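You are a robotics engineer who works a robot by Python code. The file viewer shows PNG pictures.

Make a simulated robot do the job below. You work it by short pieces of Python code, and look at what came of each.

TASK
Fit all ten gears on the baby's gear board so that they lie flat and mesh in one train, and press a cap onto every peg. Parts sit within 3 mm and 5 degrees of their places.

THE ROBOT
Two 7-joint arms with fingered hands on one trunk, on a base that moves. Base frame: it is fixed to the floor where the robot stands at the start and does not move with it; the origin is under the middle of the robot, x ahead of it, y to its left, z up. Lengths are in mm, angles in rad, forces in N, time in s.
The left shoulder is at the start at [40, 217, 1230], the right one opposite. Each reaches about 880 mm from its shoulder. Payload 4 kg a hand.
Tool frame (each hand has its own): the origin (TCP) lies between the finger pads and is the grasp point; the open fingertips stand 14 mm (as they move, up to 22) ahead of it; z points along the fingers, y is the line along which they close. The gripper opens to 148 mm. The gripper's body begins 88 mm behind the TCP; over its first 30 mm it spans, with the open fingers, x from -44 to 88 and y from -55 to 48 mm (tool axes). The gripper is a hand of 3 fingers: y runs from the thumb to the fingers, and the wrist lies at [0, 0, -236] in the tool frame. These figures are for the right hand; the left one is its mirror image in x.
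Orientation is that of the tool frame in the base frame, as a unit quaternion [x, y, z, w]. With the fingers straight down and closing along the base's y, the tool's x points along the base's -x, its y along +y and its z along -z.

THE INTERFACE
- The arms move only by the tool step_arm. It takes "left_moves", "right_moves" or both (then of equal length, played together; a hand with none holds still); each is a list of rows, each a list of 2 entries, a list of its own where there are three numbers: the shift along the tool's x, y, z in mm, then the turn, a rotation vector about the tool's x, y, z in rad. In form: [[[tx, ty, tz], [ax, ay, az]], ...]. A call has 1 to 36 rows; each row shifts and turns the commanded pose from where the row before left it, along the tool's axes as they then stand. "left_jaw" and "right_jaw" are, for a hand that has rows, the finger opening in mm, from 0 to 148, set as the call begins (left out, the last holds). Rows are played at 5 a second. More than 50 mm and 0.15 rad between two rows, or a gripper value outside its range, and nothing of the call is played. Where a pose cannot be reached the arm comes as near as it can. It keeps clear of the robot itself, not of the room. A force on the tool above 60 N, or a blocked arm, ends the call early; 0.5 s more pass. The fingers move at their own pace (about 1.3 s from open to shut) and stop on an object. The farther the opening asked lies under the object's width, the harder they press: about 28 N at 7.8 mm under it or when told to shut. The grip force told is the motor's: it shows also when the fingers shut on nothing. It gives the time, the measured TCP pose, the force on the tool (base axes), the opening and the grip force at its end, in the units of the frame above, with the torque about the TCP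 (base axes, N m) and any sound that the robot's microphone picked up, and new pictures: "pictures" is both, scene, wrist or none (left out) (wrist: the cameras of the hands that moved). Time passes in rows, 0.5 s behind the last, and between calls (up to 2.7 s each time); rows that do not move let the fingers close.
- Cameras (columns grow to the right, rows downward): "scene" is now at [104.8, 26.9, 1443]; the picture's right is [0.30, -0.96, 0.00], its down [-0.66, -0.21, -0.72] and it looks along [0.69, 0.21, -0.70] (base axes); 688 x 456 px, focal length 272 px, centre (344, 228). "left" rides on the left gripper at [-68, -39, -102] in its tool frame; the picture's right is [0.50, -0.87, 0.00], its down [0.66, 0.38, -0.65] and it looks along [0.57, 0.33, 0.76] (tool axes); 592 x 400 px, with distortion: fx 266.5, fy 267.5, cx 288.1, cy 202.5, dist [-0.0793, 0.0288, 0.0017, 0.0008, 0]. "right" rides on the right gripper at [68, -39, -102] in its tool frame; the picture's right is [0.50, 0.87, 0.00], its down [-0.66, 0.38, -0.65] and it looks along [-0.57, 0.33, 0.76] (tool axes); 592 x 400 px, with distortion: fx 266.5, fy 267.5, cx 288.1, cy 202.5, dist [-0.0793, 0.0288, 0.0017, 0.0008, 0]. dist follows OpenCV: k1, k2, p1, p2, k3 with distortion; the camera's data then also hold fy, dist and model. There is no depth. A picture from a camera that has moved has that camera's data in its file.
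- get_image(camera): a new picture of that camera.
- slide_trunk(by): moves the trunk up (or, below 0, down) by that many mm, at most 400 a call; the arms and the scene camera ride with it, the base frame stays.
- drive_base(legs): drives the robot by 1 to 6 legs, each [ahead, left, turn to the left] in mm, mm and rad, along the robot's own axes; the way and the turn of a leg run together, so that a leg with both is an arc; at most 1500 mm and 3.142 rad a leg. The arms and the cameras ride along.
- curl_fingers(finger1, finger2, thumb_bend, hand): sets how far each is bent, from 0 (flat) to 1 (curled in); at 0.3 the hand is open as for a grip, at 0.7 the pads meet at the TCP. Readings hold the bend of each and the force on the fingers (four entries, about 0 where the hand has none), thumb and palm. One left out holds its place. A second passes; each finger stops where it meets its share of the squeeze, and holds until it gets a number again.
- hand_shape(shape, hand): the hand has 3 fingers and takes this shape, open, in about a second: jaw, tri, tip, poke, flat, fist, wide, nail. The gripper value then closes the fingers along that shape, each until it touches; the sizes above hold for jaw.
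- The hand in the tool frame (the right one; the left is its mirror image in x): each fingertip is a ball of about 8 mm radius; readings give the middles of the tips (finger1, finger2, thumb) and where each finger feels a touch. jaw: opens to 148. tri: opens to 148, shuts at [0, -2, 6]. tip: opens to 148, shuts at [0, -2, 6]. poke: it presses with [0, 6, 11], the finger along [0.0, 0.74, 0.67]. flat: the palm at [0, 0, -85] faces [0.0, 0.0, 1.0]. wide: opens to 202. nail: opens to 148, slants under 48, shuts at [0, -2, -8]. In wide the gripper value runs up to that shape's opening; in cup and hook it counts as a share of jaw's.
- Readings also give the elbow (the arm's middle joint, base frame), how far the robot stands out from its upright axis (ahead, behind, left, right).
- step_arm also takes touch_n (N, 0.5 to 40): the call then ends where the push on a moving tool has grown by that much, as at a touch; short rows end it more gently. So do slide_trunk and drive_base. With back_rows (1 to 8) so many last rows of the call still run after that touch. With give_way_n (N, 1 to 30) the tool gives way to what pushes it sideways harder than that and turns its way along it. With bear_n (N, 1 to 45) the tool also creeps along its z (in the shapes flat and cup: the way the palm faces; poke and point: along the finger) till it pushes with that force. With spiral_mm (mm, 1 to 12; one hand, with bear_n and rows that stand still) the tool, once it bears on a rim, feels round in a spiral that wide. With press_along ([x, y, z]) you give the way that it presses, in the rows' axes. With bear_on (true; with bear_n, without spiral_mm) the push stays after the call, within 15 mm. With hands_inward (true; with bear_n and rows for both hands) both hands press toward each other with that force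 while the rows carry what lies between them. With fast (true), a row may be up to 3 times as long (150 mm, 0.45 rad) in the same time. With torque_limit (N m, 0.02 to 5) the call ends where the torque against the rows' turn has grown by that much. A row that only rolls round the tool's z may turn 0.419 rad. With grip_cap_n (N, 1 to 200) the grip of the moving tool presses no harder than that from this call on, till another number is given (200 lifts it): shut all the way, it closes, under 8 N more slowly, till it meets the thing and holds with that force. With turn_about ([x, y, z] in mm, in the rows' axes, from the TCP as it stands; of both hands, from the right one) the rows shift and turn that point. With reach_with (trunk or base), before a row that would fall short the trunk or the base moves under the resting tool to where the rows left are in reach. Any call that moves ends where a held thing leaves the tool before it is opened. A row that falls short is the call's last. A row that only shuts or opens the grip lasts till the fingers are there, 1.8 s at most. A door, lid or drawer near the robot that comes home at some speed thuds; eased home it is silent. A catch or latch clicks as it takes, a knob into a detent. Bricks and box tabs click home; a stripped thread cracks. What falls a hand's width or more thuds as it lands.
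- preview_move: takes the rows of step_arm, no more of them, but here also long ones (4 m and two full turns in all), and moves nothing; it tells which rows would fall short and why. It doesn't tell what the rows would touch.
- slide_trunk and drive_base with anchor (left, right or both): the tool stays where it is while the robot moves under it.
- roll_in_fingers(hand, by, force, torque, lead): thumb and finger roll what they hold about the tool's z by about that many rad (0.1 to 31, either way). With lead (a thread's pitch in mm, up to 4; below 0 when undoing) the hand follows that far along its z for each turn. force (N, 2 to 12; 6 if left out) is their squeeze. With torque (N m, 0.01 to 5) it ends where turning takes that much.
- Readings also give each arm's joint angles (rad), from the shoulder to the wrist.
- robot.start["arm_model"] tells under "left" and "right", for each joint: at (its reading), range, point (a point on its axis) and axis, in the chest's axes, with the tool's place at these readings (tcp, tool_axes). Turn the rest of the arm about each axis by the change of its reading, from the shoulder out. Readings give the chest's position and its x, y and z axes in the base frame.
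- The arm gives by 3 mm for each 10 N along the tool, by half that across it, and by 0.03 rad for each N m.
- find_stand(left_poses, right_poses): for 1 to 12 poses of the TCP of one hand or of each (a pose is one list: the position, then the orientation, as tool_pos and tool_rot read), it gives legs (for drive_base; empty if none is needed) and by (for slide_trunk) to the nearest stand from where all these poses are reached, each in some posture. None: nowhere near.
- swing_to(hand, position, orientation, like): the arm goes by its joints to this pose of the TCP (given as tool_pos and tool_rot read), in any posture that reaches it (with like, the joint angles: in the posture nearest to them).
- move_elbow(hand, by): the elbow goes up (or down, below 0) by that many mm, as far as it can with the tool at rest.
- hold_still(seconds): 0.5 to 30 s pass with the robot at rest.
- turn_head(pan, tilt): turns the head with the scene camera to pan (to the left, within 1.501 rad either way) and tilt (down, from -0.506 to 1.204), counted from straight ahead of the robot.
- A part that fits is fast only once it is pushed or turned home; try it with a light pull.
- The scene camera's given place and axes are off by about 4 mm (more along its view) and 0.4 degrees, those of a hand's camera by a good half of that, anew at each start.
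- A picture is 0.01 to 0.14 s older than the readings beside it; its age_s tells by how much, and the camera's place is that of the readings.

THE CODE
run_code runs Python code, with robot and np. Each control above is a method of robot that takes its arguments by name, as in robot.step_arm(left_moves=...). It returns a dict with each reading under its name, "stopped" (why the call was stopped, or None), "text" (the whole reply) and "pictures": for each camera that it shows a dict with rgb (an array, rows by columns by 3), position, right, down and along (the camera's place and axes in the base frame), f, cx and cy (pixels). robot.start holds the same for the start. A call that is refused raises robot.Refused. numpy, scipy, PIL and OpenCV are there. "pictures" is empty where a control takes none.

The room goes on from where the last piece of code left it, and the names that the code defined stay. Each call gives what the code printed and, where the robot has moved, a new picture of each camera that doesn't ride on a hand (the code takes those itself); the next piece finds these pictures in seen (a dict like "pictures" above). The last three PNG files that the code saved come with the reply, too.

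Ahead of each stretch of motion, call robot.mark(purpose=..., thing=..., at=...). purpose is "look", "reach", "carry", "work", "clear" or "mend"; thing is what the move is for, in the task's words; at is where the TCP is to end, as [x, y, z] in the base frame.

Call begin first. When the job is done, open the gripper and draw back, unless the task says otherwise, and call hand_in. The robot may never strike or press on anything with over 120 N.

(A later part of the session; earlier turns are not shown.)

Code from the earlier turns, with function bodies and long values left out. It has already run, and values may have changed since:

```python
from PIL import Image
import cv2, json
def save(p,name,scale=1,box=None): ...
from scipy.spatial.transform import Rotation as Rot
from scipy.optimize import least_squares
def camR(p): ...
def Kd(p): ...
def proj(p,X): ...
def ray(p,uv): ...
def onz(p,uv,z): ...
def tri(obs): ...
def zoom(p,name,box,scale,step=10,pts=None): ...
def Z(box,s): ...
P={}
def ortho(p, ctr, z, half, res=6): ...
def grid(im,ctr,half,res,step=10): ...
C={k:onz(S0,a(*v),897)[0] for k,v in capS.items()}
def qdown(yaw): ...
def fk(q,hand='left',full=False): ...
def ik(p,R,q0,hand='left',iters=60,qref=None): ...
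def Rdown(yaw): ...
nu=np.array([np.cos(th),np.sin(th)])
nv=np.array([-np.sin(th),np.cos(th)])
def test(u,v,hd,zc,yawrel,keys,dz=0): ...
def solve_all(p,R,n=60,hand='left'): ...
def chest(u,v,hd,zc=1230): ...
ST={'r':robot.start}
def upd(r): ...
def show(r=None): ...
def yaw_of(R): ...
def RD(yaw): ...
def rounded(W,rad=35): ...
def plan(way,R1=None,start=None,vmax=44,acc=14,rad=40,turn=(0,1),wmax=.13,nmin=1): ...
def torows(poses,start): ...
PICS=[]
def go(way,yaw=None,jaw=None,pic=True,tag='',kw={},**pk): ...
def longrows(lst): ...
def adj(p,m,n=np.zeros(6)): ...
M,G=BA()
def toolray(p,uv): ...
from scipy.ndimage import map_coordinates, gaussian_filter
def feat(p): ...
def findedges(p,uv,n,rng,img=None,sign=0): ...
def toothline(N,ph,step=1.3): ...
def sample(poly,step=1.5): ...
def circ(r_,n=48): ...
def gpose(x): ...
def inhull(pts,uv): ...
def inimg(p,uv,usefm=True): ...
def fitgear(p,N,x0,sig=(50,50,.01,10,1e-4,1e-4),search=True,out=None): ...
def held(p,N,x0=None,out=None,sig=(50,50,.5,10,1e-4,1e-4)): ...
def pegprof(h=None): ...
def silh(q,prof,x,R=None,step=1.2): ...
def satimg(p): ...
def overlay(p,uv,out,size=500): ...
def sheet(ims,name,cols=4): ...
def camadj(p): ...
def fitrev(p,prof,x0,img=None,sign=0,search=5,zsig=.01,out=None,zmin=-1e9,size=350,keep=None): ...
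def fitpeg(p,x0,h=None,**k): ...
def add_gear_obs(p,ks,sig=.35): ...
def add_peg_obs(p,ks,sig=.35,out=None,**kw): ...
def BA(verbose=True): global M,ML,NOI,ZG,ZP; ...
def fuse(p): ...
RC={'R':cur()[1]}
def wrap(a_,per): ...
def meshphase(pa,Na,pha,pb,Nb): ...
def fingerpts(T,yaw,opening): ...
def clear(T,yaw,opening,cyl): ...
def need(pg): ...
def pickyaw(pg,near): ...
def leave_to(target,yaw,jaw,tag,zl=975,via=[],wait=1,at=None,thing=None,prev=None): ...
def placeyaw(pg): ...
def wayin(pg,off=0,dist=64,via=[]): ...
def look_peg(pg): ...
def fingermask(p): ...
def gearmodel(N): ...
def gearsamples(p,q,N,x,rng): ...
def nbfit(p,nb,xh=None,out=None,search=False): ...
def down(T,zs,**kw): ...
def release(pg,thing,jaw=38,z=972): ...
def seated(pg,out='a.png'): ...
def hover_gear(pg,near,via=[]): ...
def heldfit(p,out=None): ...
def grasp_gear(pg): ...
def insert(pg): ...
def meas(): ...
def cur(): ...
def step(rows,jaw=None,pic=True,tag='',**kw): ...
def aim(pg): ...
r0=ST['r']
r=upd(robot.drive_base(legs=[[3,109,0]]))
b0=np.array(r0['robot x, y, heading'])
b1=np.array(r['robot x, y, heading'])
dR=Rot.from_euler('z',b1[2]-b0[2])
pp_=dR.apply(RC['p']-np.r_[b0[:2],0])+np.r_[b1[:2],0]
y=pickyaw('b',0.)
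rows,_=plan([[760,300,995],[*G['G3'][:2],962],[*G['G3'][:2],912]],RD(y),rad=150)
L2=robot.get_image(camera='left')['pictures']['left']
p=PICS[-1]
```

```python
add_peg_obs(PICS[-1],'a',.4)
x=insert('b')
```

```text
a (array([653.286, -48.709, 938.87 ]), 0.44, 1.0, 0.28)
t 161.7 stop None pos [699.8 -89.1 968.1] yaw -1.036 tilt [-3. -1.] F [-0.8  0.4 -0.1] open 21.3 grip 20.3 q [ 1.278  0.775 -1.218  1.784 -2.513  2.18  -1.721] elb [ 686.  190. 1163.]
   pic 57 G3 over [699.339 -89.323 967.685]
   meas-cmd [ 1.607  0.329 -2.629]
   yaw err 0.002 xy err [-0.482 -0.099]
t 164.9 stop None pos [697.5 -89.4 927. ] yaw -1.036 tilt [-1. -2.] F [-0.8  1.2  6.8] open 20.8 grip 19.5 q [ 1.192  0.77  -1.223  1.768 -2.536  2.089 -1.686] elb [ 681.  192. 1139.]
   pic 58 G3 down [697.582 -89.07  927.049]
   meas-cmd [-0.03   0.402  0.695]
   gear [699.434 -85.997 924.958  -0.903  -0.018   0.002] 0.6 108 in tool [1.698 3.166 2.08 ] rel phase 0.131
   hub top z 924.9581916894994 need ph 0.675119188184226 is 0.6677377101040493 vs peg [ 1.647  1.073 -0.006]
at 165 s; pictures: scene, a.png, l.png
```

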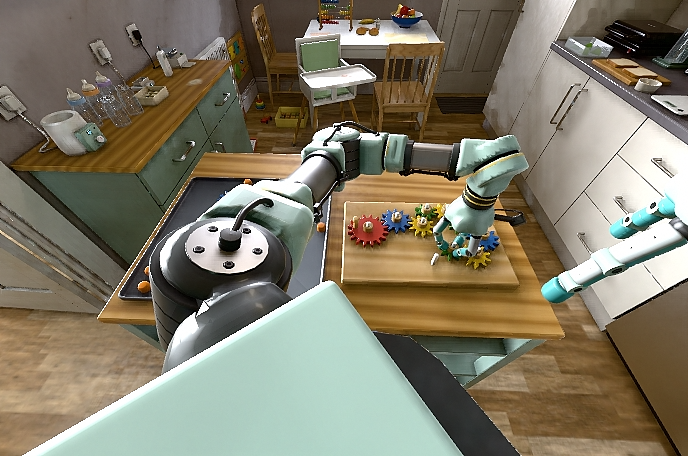

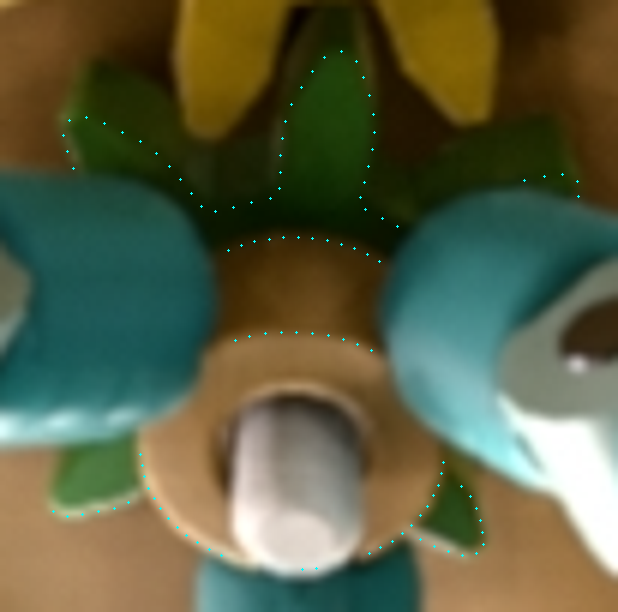

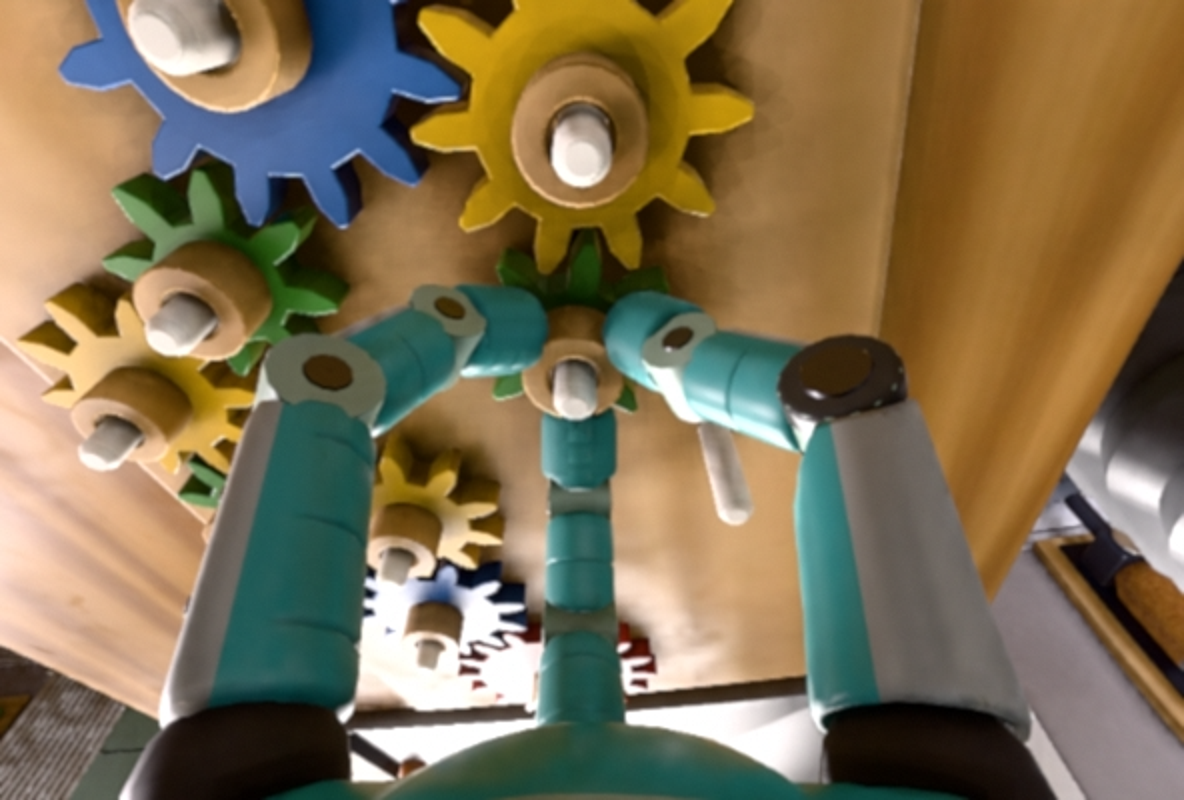

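```python
release('b','green gear'); xs=seated('b','s1.png')
hover_gear('a',.15,via=[[720,220,995]]); grasp_gear('a'); wayin('a',off=np.radians(-18),via=[[690,250,995]]); aim('a')
```

```text
t 168.7 stop None pos [697.4 -90.1 970.8] yaw -1.036 tilt [0. 0.] F [ 0.8  0.1 -1. ] open 37.2 grip 0.1 q [ 1.297  0.778 -1.239  1.791 -2.491  2.164 -1.702] elb [ 688.  189. 1168.]
   pic 59 b clear [697.434 -89.672 971.372]
   meas-cmd [-0.289 -0.141 -0.628]
   seated b [699.88  -87.345 927.087  -0.898  -0.047   0.007] 0.4 226 need 0.675119188184226 is 0.6724896912823294
t 173.3 stop None pos [725.2 536.6 962.3] yaw 0.403 tilt [-0.  2.] F [ 0.6  0.2 -0.5] open 37.2 grip 0.0 q [ 1.028  2.016 -1.534  1.417 -1.646  1.374 -1.52 ] elb [ 462.  517. 1300.]
   pic 60 B3 hover [725.432 536.231 962.133]
   meas-cmd [-0.926  0.808  0.133]
   seen B3 [726.357 535.65  910.66    0.43 ] 0.43 329 was [726.358 535.424] 0.4306535198175492
t 174.7 stop None pos [726.8 536.  912.5] yaw 0.405 tilt [-0.  2.] F [-0.5  0.3  0.2] open 37.2 grip 0.0 q [ 1.101  1.957 -1.696  1.384 -1.609  1.246 -1.48 ] elb [ 476.  513. 1280.]
   meas-cmd [0.443 0.35  0.   ]
t 176.5 stop None pos [726.8 535.9 912.4] yaw 0.403 tilt [-0.  2.] F [-0.5  0.1  0.1] open 19.4 grip 19.2 q [ 1.101  1.957 -1.696  1.384 -1.609  1.246 -1.48 ] elb [ 476.  513. 1280.]
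   pic 61 B3 grip [727.234 535.617 912.43 ]
   meas-cmd [ 0.744 -0.138 -0.07 ]
   gear [725.602 536.944 910.612   0.437  -0.006  -0.014] 0.49 207 in tool [0.979 1.859 1.821] rel phase 0.033
t 180.3 stop None pos [630.9   7.8 985. ] yaw -0.352 tilt [-6.  3.] F [-0.4 -0.1 -1.5] open 19.3 grip 19.4 q [ 1.15   1.005 -1.068  2.225 -2.499  2.29  -0.909] elb [ 674.  278. 1157.]
   pic 62 B3 wayin [631.665   7.404 984.641]
   meas-cmd [ 1.443 -3.16  -1.359]
   gear [631.731   9.001 982.805  -0.306  -0.004   0.007] 0.54 210 in tool [0.48  1.517 1.843] rel phase 0.045
   peg a (array([653.222, -48.898, 938.87 ]), 0.32, 1.0, 0.34) was [653.863 -48.91  938.87 ]
   T [653.288 -50.413]
   gear [631.729   9.003 982.802  -0.306  -0.004   0.007] 0.54 210 in tool [0.482 1.518 1.846] rel phase 0.045
   nb not in view
   T [653.303 -49.73 ] yaw -0.36711328743965954 bot [ 0.073  0.857 19.846]
at 180 s; pictures: scene, a.png, b.png, l.png
```

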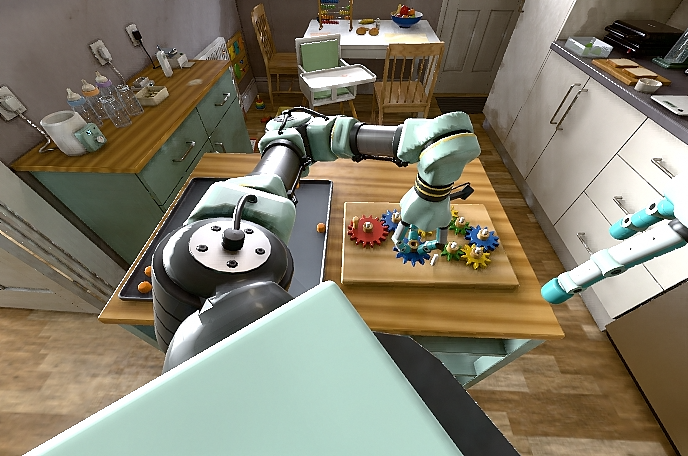

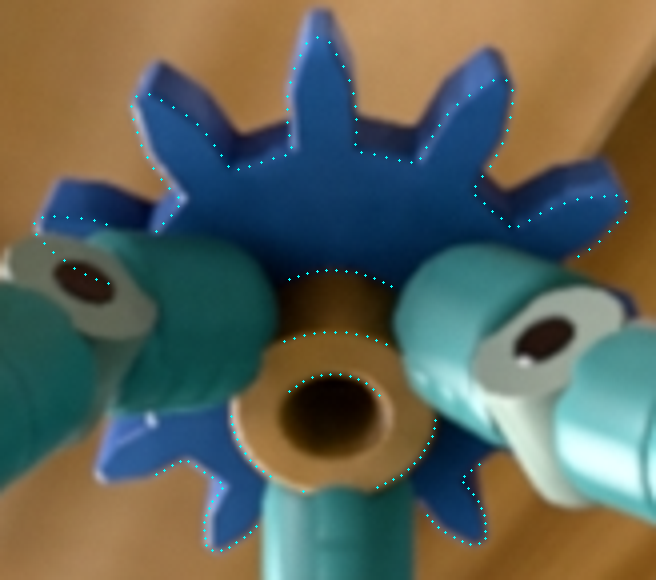

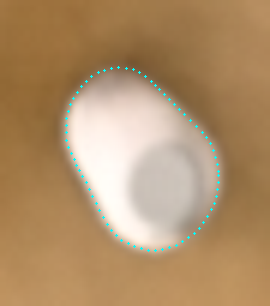

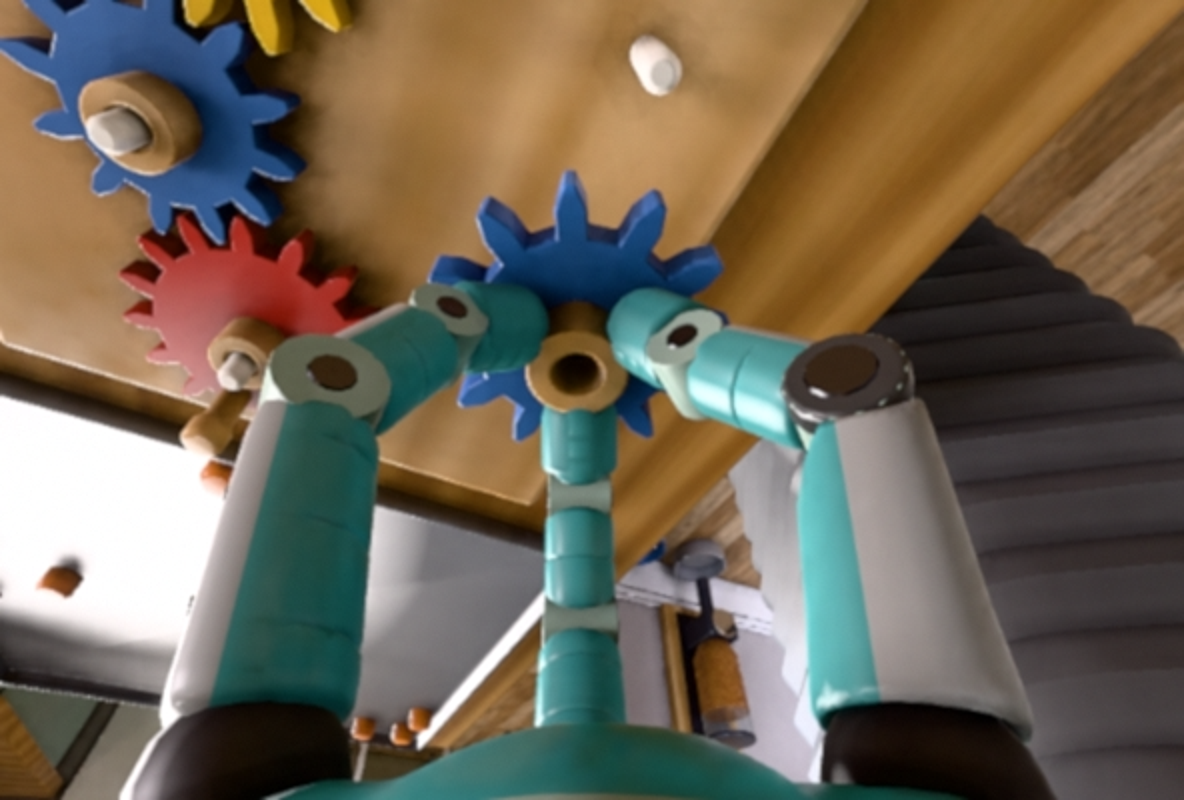

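```python
RC['p']=.5*RC['p']+.5*meas()
x=insert('a')
```

```text
t 181.9 stop None pos [652.7 -47.1 969.6] yaw -0.37 tilt [ 2. -2.] F [-0.2 -0.1 -0.2] open 19.3 grip 19.8 q [ 1.232  0.874 -1.182  2.046 -2.505  2.222 -0.922] elb [ 681.  226. 1157.]
   pic 63 B3 over [653.079 -47.782 970.261]
   meas-cmd [-0.224  1.948  0.203]
   yaw err 0.002 xy err [ 0.067 -0.584]
t 185.0 stop None pos [654.1 -48.7 926. ] yaw -0.368 tilt [ 4. -3.] F [-1.3  0.8  3.3] open 19.7 grip 19.6 q [ 1.134  0.867 -1.197  2.018 -2.545  2.121 -0.894] elb [ 679.  227. 1134.]
   pic 64 B3 down [654.292 -49.109 925.859]
   meas-cmd [1.184 0.501 0.811]
   gear [654.103 -47.94  924.256  -0.324  -0.009   0.   ] 0.58 201 in tool [0.603 1.025 1.599] rel phase 0.044
   hub top z 924.256374185995 need ph 0.20195690347259998 is 0.19936276499957256 vs peg [ 0.125  0.991 -0.002]
at 185 s; pictures: scene, a.png, l.png
```

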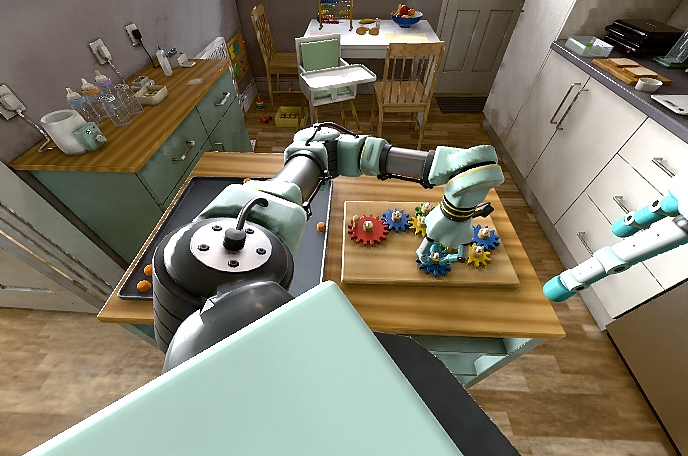

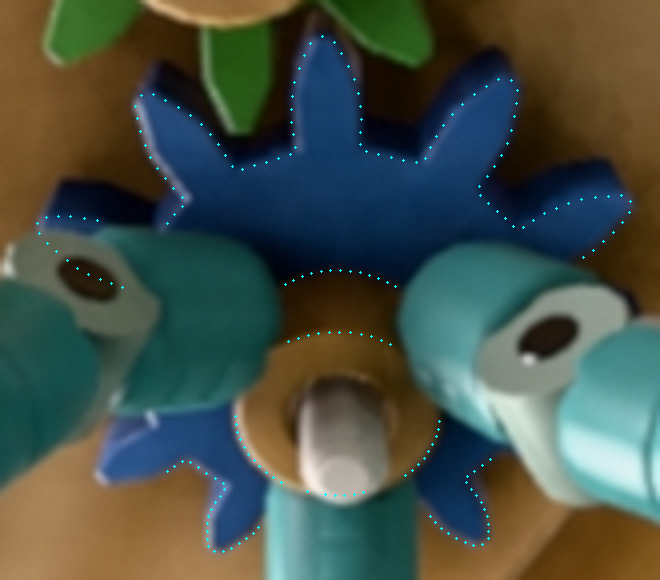

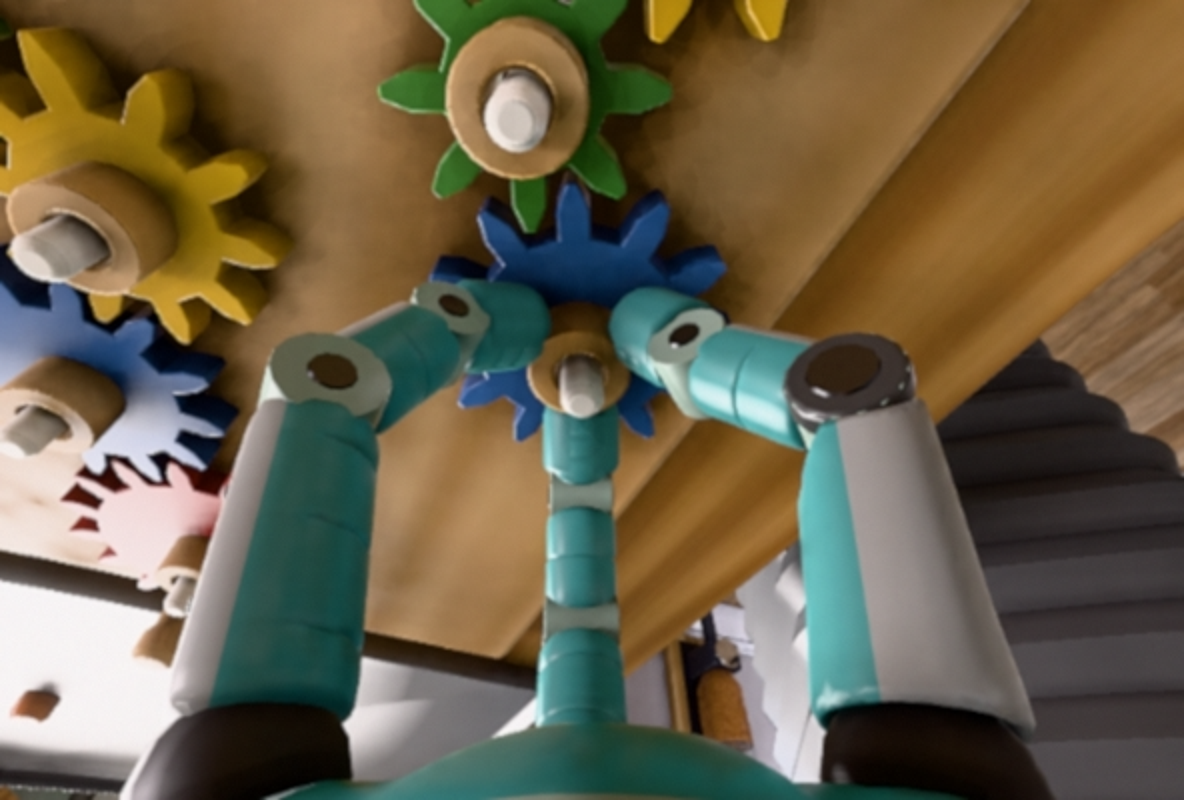

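```python
release('a','blue gear',jaw=36); xs=seated('a','s1.png')
ims=[]; CV={}
for k in C:
    L_=[]
    for i,p in enumerate(PICS):
        X=np.r_[C[k][:2],895]; dep=(X-p['position'])@camR(p)[2]
        if dep<60: continue
        uv=proj(camadj(p),X+np.array([[0,0,0],[12,0,0],[-12,0,0],[0,12,0],[0,-12,0]]))
        if np.abs((X-p['position'])@camR(p)[0])/dep>1.3: continue
        if inimg(p,uv).all():
            u,v=uv[0].round().astype(int); rgb=p['rgb'][v,u].astype(float)
            if rgb[0]>1.25*rgb[1] and rgb[1]>1.1*rgb[2]: L_.append((round(np.linalg.norm(X-p['position'])),i))
    CV[k]=sorted(L_); print(k,C[k][:2],CV[k][:8])
    for d_,i in CV[k][:3]:
        p=PICS[i]; u,v=proj(camadj(p),np.r_[C[k][:2],895])[0]; h=22*266/d_+6
        ims.append(Image.fromarray(p['rgb']).crop((int(u-h),int(v-h),int(u+h),int(v+h))).resize((250,250),Image.BICUBIC))
sheet(ims,'b.png',6)
```

```text
t 187.7 stop None pos [652.9 -48.6 971.7] yaw -0.37 tilt [ 2. -2.] F [-0.6  0.1  0.1] open 36.3 grip 0.1 q [ 1.246  0.874 -1.197  2.042 -2.489  2.206 -0.911] elb [ 683.  226. 1156.]
   pic 65 a clear [653.258 -48.53  971.298]
   meas-cmd [-0.4    1.049 -0.702]
   seated a [653.238 -47.963 926.694  -0.367  -0.011  -0.003] 0.38 304 need 0.20195690347259998 is 0.1567679807509203
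c1 [423.38  510.642] [(293, 2), (398, 35), (404, 17), (411, 0), (417, 60), (490, 41), (650, 62), (702, 63)]
c2 [416.988 563.794] [(254, 4), (255, 5), (256, 3), (408, 36), (417, 55), (424, 35), (430, 54), (437, 0)]
c3 [455.206 579.882] [(179, 48), (217, 47), (222, 4), (222, 5), (224, 3), (272, 2), (379, 55), (385, 36)]
c4 [557.2   427.459] [(156, 30), (196, 29), (239, 2), (325, 42), (347, 41), (480, 12), (528, 14), (529, 13)]
c5 [635.587 416.588] [(285, 17), (286, 23), (323, 54), (484, 19), (515, 21), (573, 26), (591, 49), (593, 37)]
c6 [693.584 242.785] [(134, 24), (178, 23), (221, 41), (229, 6), (355, 25), (389, 27), (403, 26), (404, 28)]
c7 [756.972 453.879] [(142, 36), (148, 61), (185, 35), (190, 60), (251, 10), (302, 24), (458, 12), (509, 13)]
c8 [803.187 523.606] [(194, 36), (229, 35), (523, 12), (574, 14), (575, 13), (576, 16), (588, 25), (640, 26)]
c9 [813.42  459.025] [(465, 12), (502, 15), (513, 14), (515, 13), (516, 16), (527, 25), (578, 26), (580, 28)]
c10 [837.013 380.197] [(151, 42), (194, 41), (429, 15), (443, 14), (445, 13), (446, 16), (456, 25), (493, 27)]
at 188 s; pictures: scene, s1.png, l.png, b.png
```

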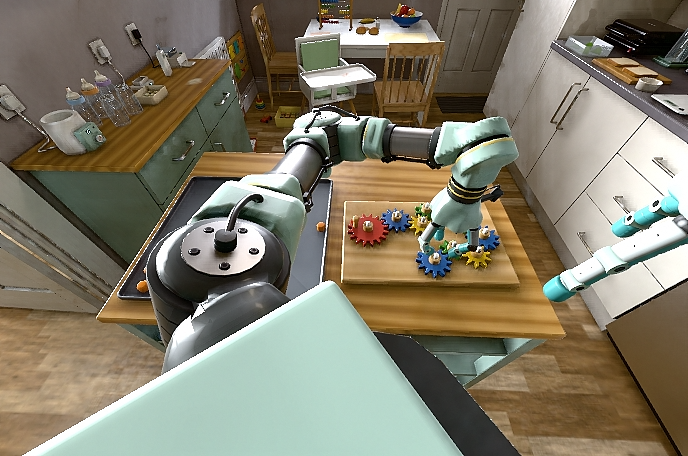

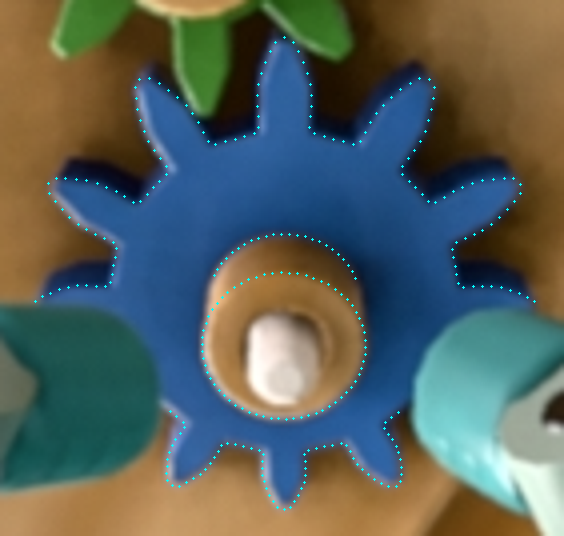

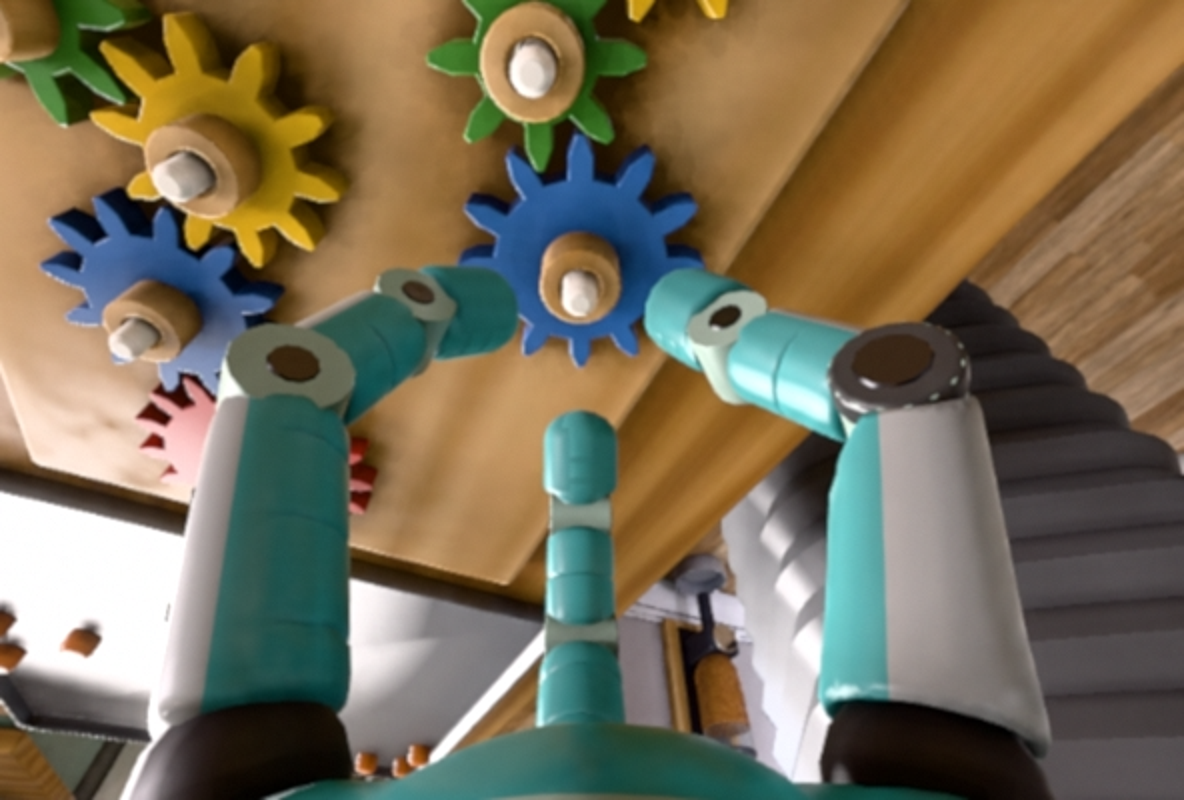

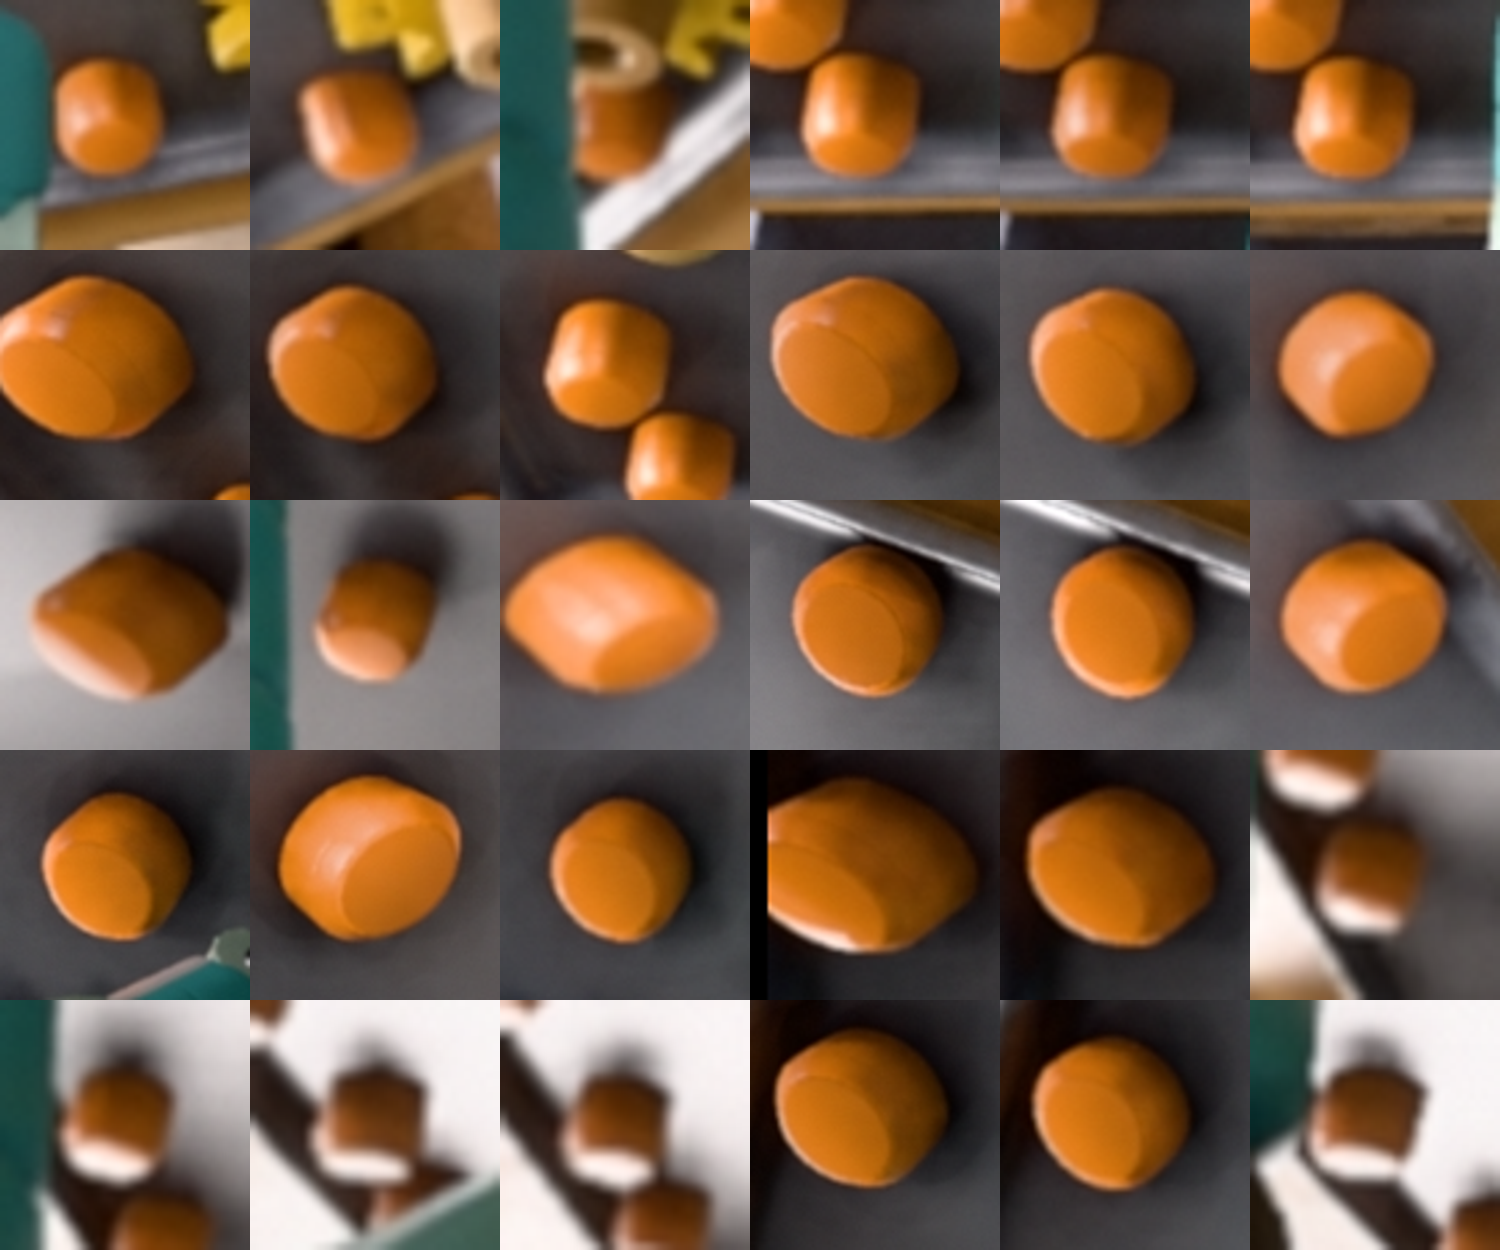

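```python
CAP=dict(r=11.,h=17.,rt=8.5,hc=3.)
def capprof(c=None):
    c=c or CAP; return [(c['rt'],0),(c['r']-.25*(c['r']-c['rt']),-.45*c['hc']),(c['r'],-c['hc']),(c['r'],-c['h'])]
def oimg(p):
    if 'org' not in p:
        f=gaussian_filter(p['rgb'].astype(float),(.5,.5,0)); p['org']=-(f[...,0]-f[...,2])*.5
    return p['org']
views=[('c3',48),('c3',47),('c3',4),('c3',3),('c4',30),('c4',29),('c4',2),('c6',24),('c6',23),('c6',41),('c7',36),('c7',61),('c7',35),('c7',60),('c7',10),('c8',35),('c10',42),('c10',41),('c1',2),('c2',4),('c2',3),('c5',54),('c5',23)]
ZC=903.6; XY={}
for k,i in views:
    f=fitrev(PICS[i],capprof(),np.r_[C[k][:2],ZC],oimg(PICS[i]),1,search=7); XY[k,i]=f[0][:2]
for it in range(4):
    D=[]
    for k,i in views:
        p=PICS[i]; q=camadj(p); x=np.r_[XY[k,i],ZC]; X,n=silh(q,capprof(),x); uv=proj(q,X+x); ok=inimg(p,uv); X,n,uv=X[ok],n[ok],uv[ok]
        d,g=findedges(p,uv,n,2.5,oimg(p),1); D.append((q,uv+n*d[:,None],n))
    ks=sorted({k for k,i in views})
    def f(v):
        c=dict(zip(('r','h','rt','hc'),v[:4])); res=[]
        cp=np.vstack([np.c_[circ(r_,72)[0],np.full(72,z)] for r_,z in capprof(c)])
        for m,((k,i),(q,e,n)) in enumerate(zip(views,D)):
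            xy=v[5+2*m:7+2*m]; uv=proj(q,cp+np.r_[xy,v[4]]); res.append((n@uv.T).max(1)-(n*e).sum(1))
        for k in ks:
            idx=[m for m,vv in enumerate(views) if vv[0]==k]; A=v[5:].reshape(-1,2)[idx]; res.append(((A-A.mean(0))/.5).ravel())
        return np.r_[np.concatenate(res),(v[2]-8.5)*2]
    v0=np.r_[CAP['r'],CAP['h'],CAP['rt'],CAP['hc'],ZC,np.ravel([XY[v_] for v_ in views])]
    s=least_squares(f,v0,loss='soft_l1',f_scale=.5); CAP=dict(zip(('r','h','rt','hc'),s.x[:4])); ZC=s.x[4]
    for m,v_ in enumerate(views): XY[v_]=s.x[5+2*m:7+2*m]
    print(s.x[:5],np.sqrt(np.mean(s.fun**2)))
ims=[]
for k,i in views:
    q=camadj(PICS[i]); x=np.r_[XY[k,i],ZC]; X,n=silh(q,capprof(),x); overlay(PICS[i],proj(q,np.r_[X,np.c_[circ(CAP['rt'],24)[0],np.zeros(24)]]+x),ims,280); print(k,i,XY[k,i])
sheet(ims,'b.png',6)
```

```text
[ 11.51   19.203   1.118   7.758 904.566] 0.446983115696668
[ 11.521  19.08    1.185   7.518 904.463] 0.45538940242034814
[ 11.52   19.001   1.328   7.418 904.385] 0.4483417377033875
[ 11.52   18.994   1.344   7.41  904.378] 0.44807406231189056
c3 48 [455.577 586.948]
c3 47 [455.792 585.831]
c3 4 [455.766 584.779]
c3 3 [455.421 585.936]
c4 30 [558.91  430.181]
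c4 29 [557.92  431.305]
c4 2 [558.525 430.967]
c6 24 [695.545 244.154]
c6 23 [695.04  243.786]
c6 41 [695.154 244.137]
c7 36 [758.849 455.754]
c7 61 [758.771 454.646]
c7 35 [758.465 455.136]
c7 60 [758.759 455.125]
c7 10 [758.845 455.129]
c8 35 [805.5   525.789]
c10 42 [840.57  381.374]
c10 41 [840.451 382.059]
c1 2 [424.174 515.566]
c2 4 [416.567 568.262]
c2 3 [415.937 569.311]
c5 54 [636.273 418.979]
c5 23 [636.773 418.542]
at 188 s; pictures: b.png
```

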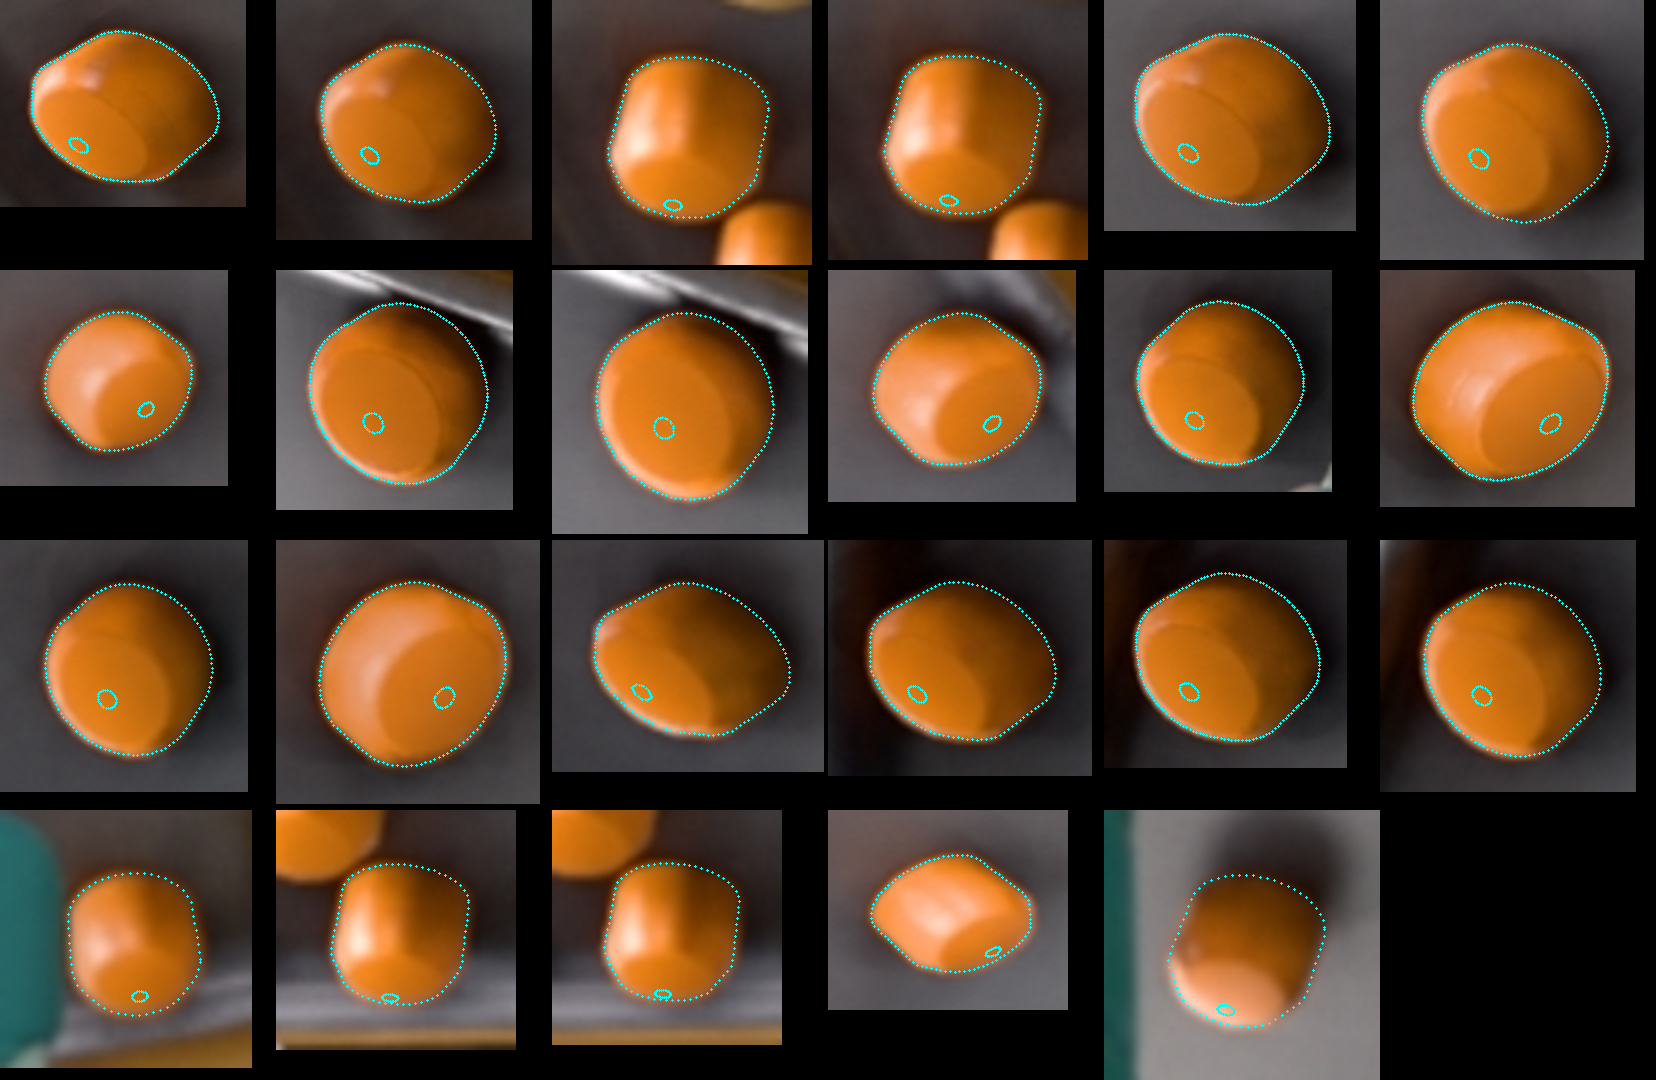

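```python
CAP=dict(r=11.5,h=15.8,rt=9.0,hc=4.1); ZC=901.2
def capprof(c=None):
    c=c or CAP; return [(c['rt'],0),(c['r'],-c['hc']),(c['r'],-c['h'])]
for k in C:
    v=[XY[kk,i] for kk,i in views if kk==k]
    C[k]=np.r_[np.mean(v,0) if v else C[k][:2]+[2.3,1.8],ZC]
print(C)
def ortho2(p,ctr,z,half,res):
    n=int(2*half*res); g=(np.arange(n)-n/2+.5)/res
    U=-g[:,None]+0*g[None,:]; V=-g[None,:]+0*g[:,None]
    XY_=ctr[:2]+U[...,None]*nu+V[...,None]*nv
    uv=proj(camadj(p),np.c_[XY_.reshape(-1,2),np.full(n*n,z)]).astype(np.float32).reshape(n,n,2)
    return grid(cv2.remap(p['rgb'],uv[...,0],uv[...,1],cv2.INTER_CUBIC),(0,0),half,res,10)
ims=[ortho2(PICS[i],C['c6'],z,40,5) for z in (885.5,897) for i in (24,41,42,6)]
sheet(ims,'a.png',4)
print([ (i,((PICS[i]['position'][:2]-C['c6'][:2])@nu).round(),((PICS[i]['position'][:2]-C['c6'][:2])@nv).round(),PICS[i]['position'][2].round()) for i in (24,41,42,6)])
ims=[ortho2(PICS[i],C[k],z,40,5) for z in (885.5,897) for k,i in (('c10',42),('c10',41),('c8',35),('c2',2))]
sheet(ims,'b.png',4)
```

```text
{'c1': array([424.174, 515.566, 901.2  ]), 'c2': array([416.252, 568.787, 901.2  ]), 'c3': array([455.639, 585.874, 901.2  ]), 'c4': array([558.452, 430.818, 901.2  ]), 'c5': array([636.523, 418.76 , 901.2  ]), 'c6': array([695.246, 244.026, 901.2  ]), 'c7': array([758.738, 455.158, 901.2  ]), 'c8': array([805.5  , 525.789, 901.2  ]), 'c9': array([815.72 , 460.825, 901.2  ]), 'c10': array([840.51 , 381.716, 901.2  ])}
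[(24, np.float64(-32.0), np.float64(-49.0), np.float64(1016.0)), (41, np.float64(138.0), np.float64(12.0), np.float64(1066.0)), (42, np.float64(137.0), np.float64(12.0), np.float64(1015.0)), (6, np.float64(4.0), np.float64(-122.0), np.float64(1089.0))]
at 188 s; pictures: a.png, b.png
```

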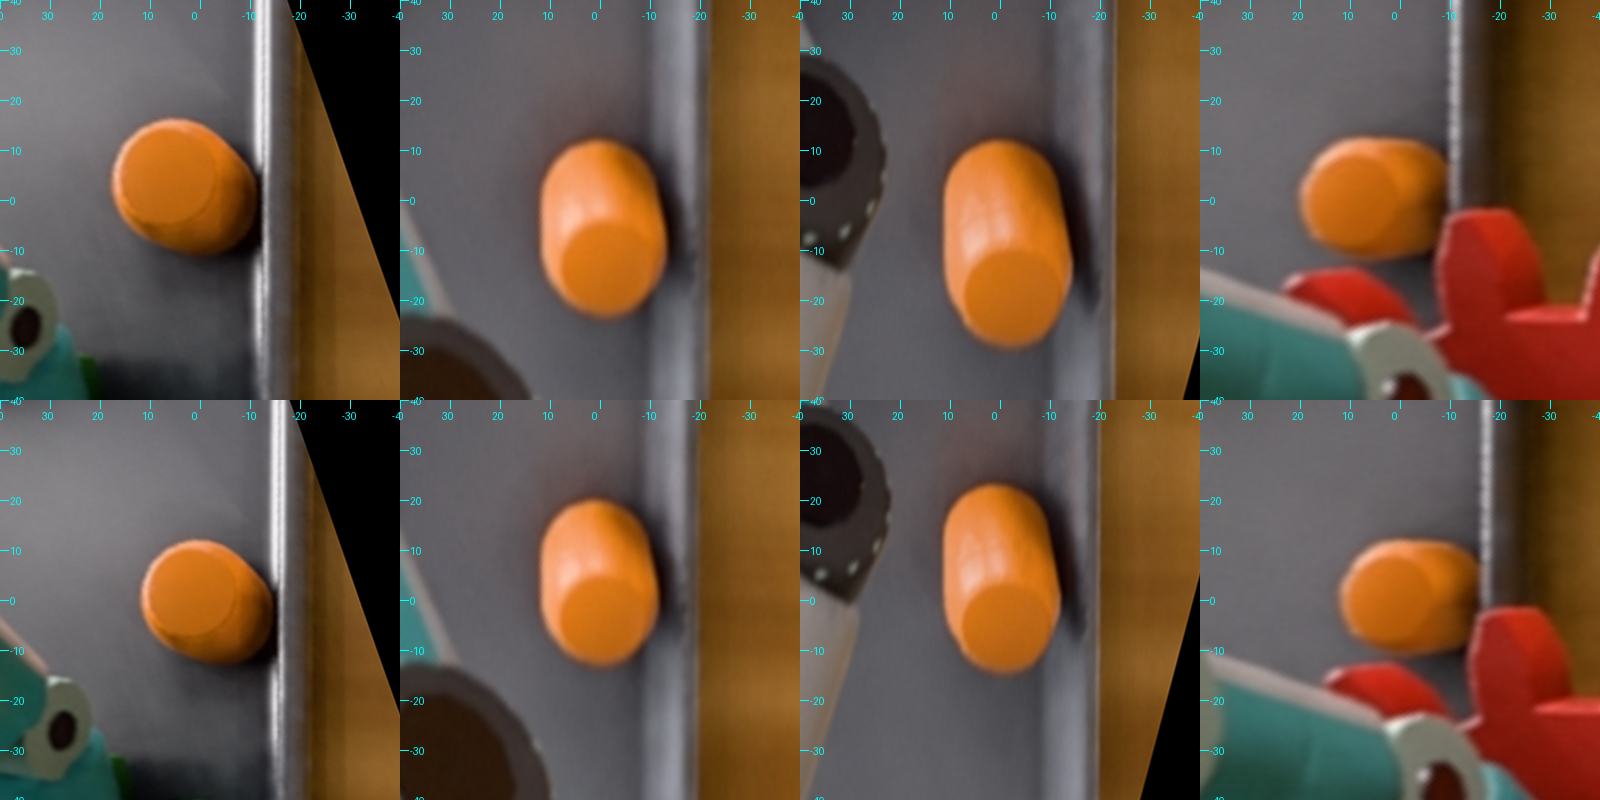

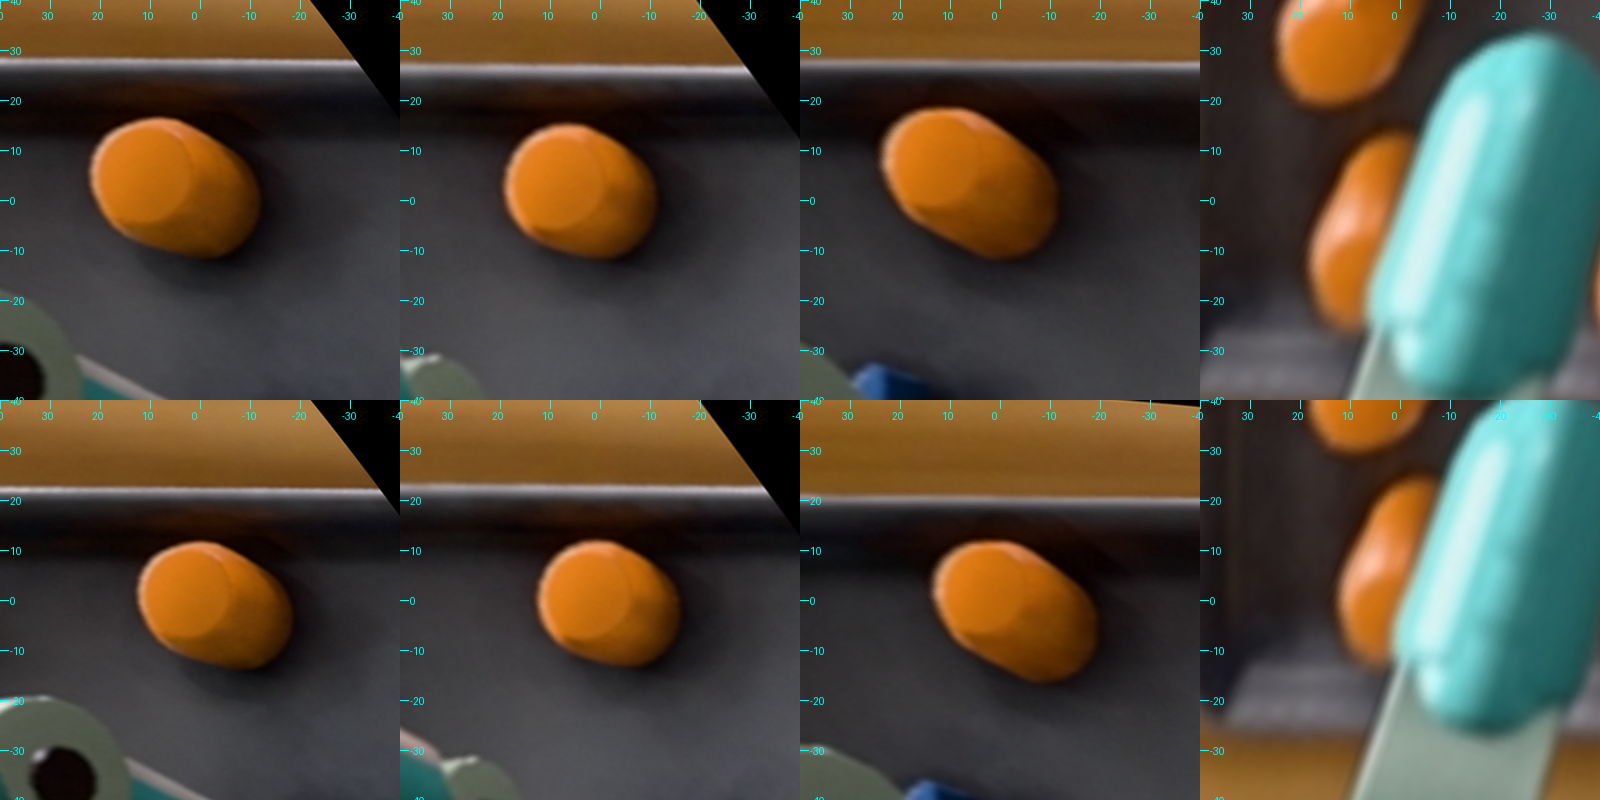

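```python
DONE=[]
def fitcap(p,x0,out=None,**k): return fitrev(p,capprof(),x0,oimg(p),1,out=out,**k)
def hover_cap(k,yaw,via=None,jaw=36,off=(0,0)):
    p0,_=cur(); tgt=np.r_[C[k][:2]+off,950]
    robot.mark(purpose='reach',thing='cap',at=[float(tgt[0]),float(tgt[1]),900.])
    mid=(p0+tgt)/2; mid[2]=995
    go((via or [mid])+[tgt],yaw,jaw=jaw,tag=k+' hover',rad=150,turn=(0,.95))
    p=PICS[-1]; ims=[]; f=fitcap(p,C[k],out=ims,search=5,size=400); print('   seen',k,f,'was',C[k]); ims.append(ortho2(p,f[0],897,50,4)); sheet(ims,'a.png'); save(p,'l.png',2)
    assert f[1]<.8 and np.linalg.norm(f[0][:2]-C[k][:2])<5
    C[k]=f[0]; RC['p']=.7*RC['p']+.3*meas()
hover_cap('c5',.2,via=[[660,200,1000]])
```

```text
t 191.1 stop None pos [636.5 417.7 950. ] yaw 0.2 tilt [ 4. -2.] F [ 0.3 -0.7  0.1] open 36.1 grip 0.0 q [ 1.028  2.173 -1.545  2.072 -1.841  1.23  -1.129] elb [ 413.  526. 1323.]
   pic 66 c5 hover [636.758 417.721 950.395]
   meas-cmd [ 0.235 -1.039  0.395]
   seen c5 (array([637.694, 418.908, 901.2  ]), 0.23, 1.0, -0.08) was [636.523 418.76  901.2  ]
at 191 s; pictures: scene, a.png, l.png
```

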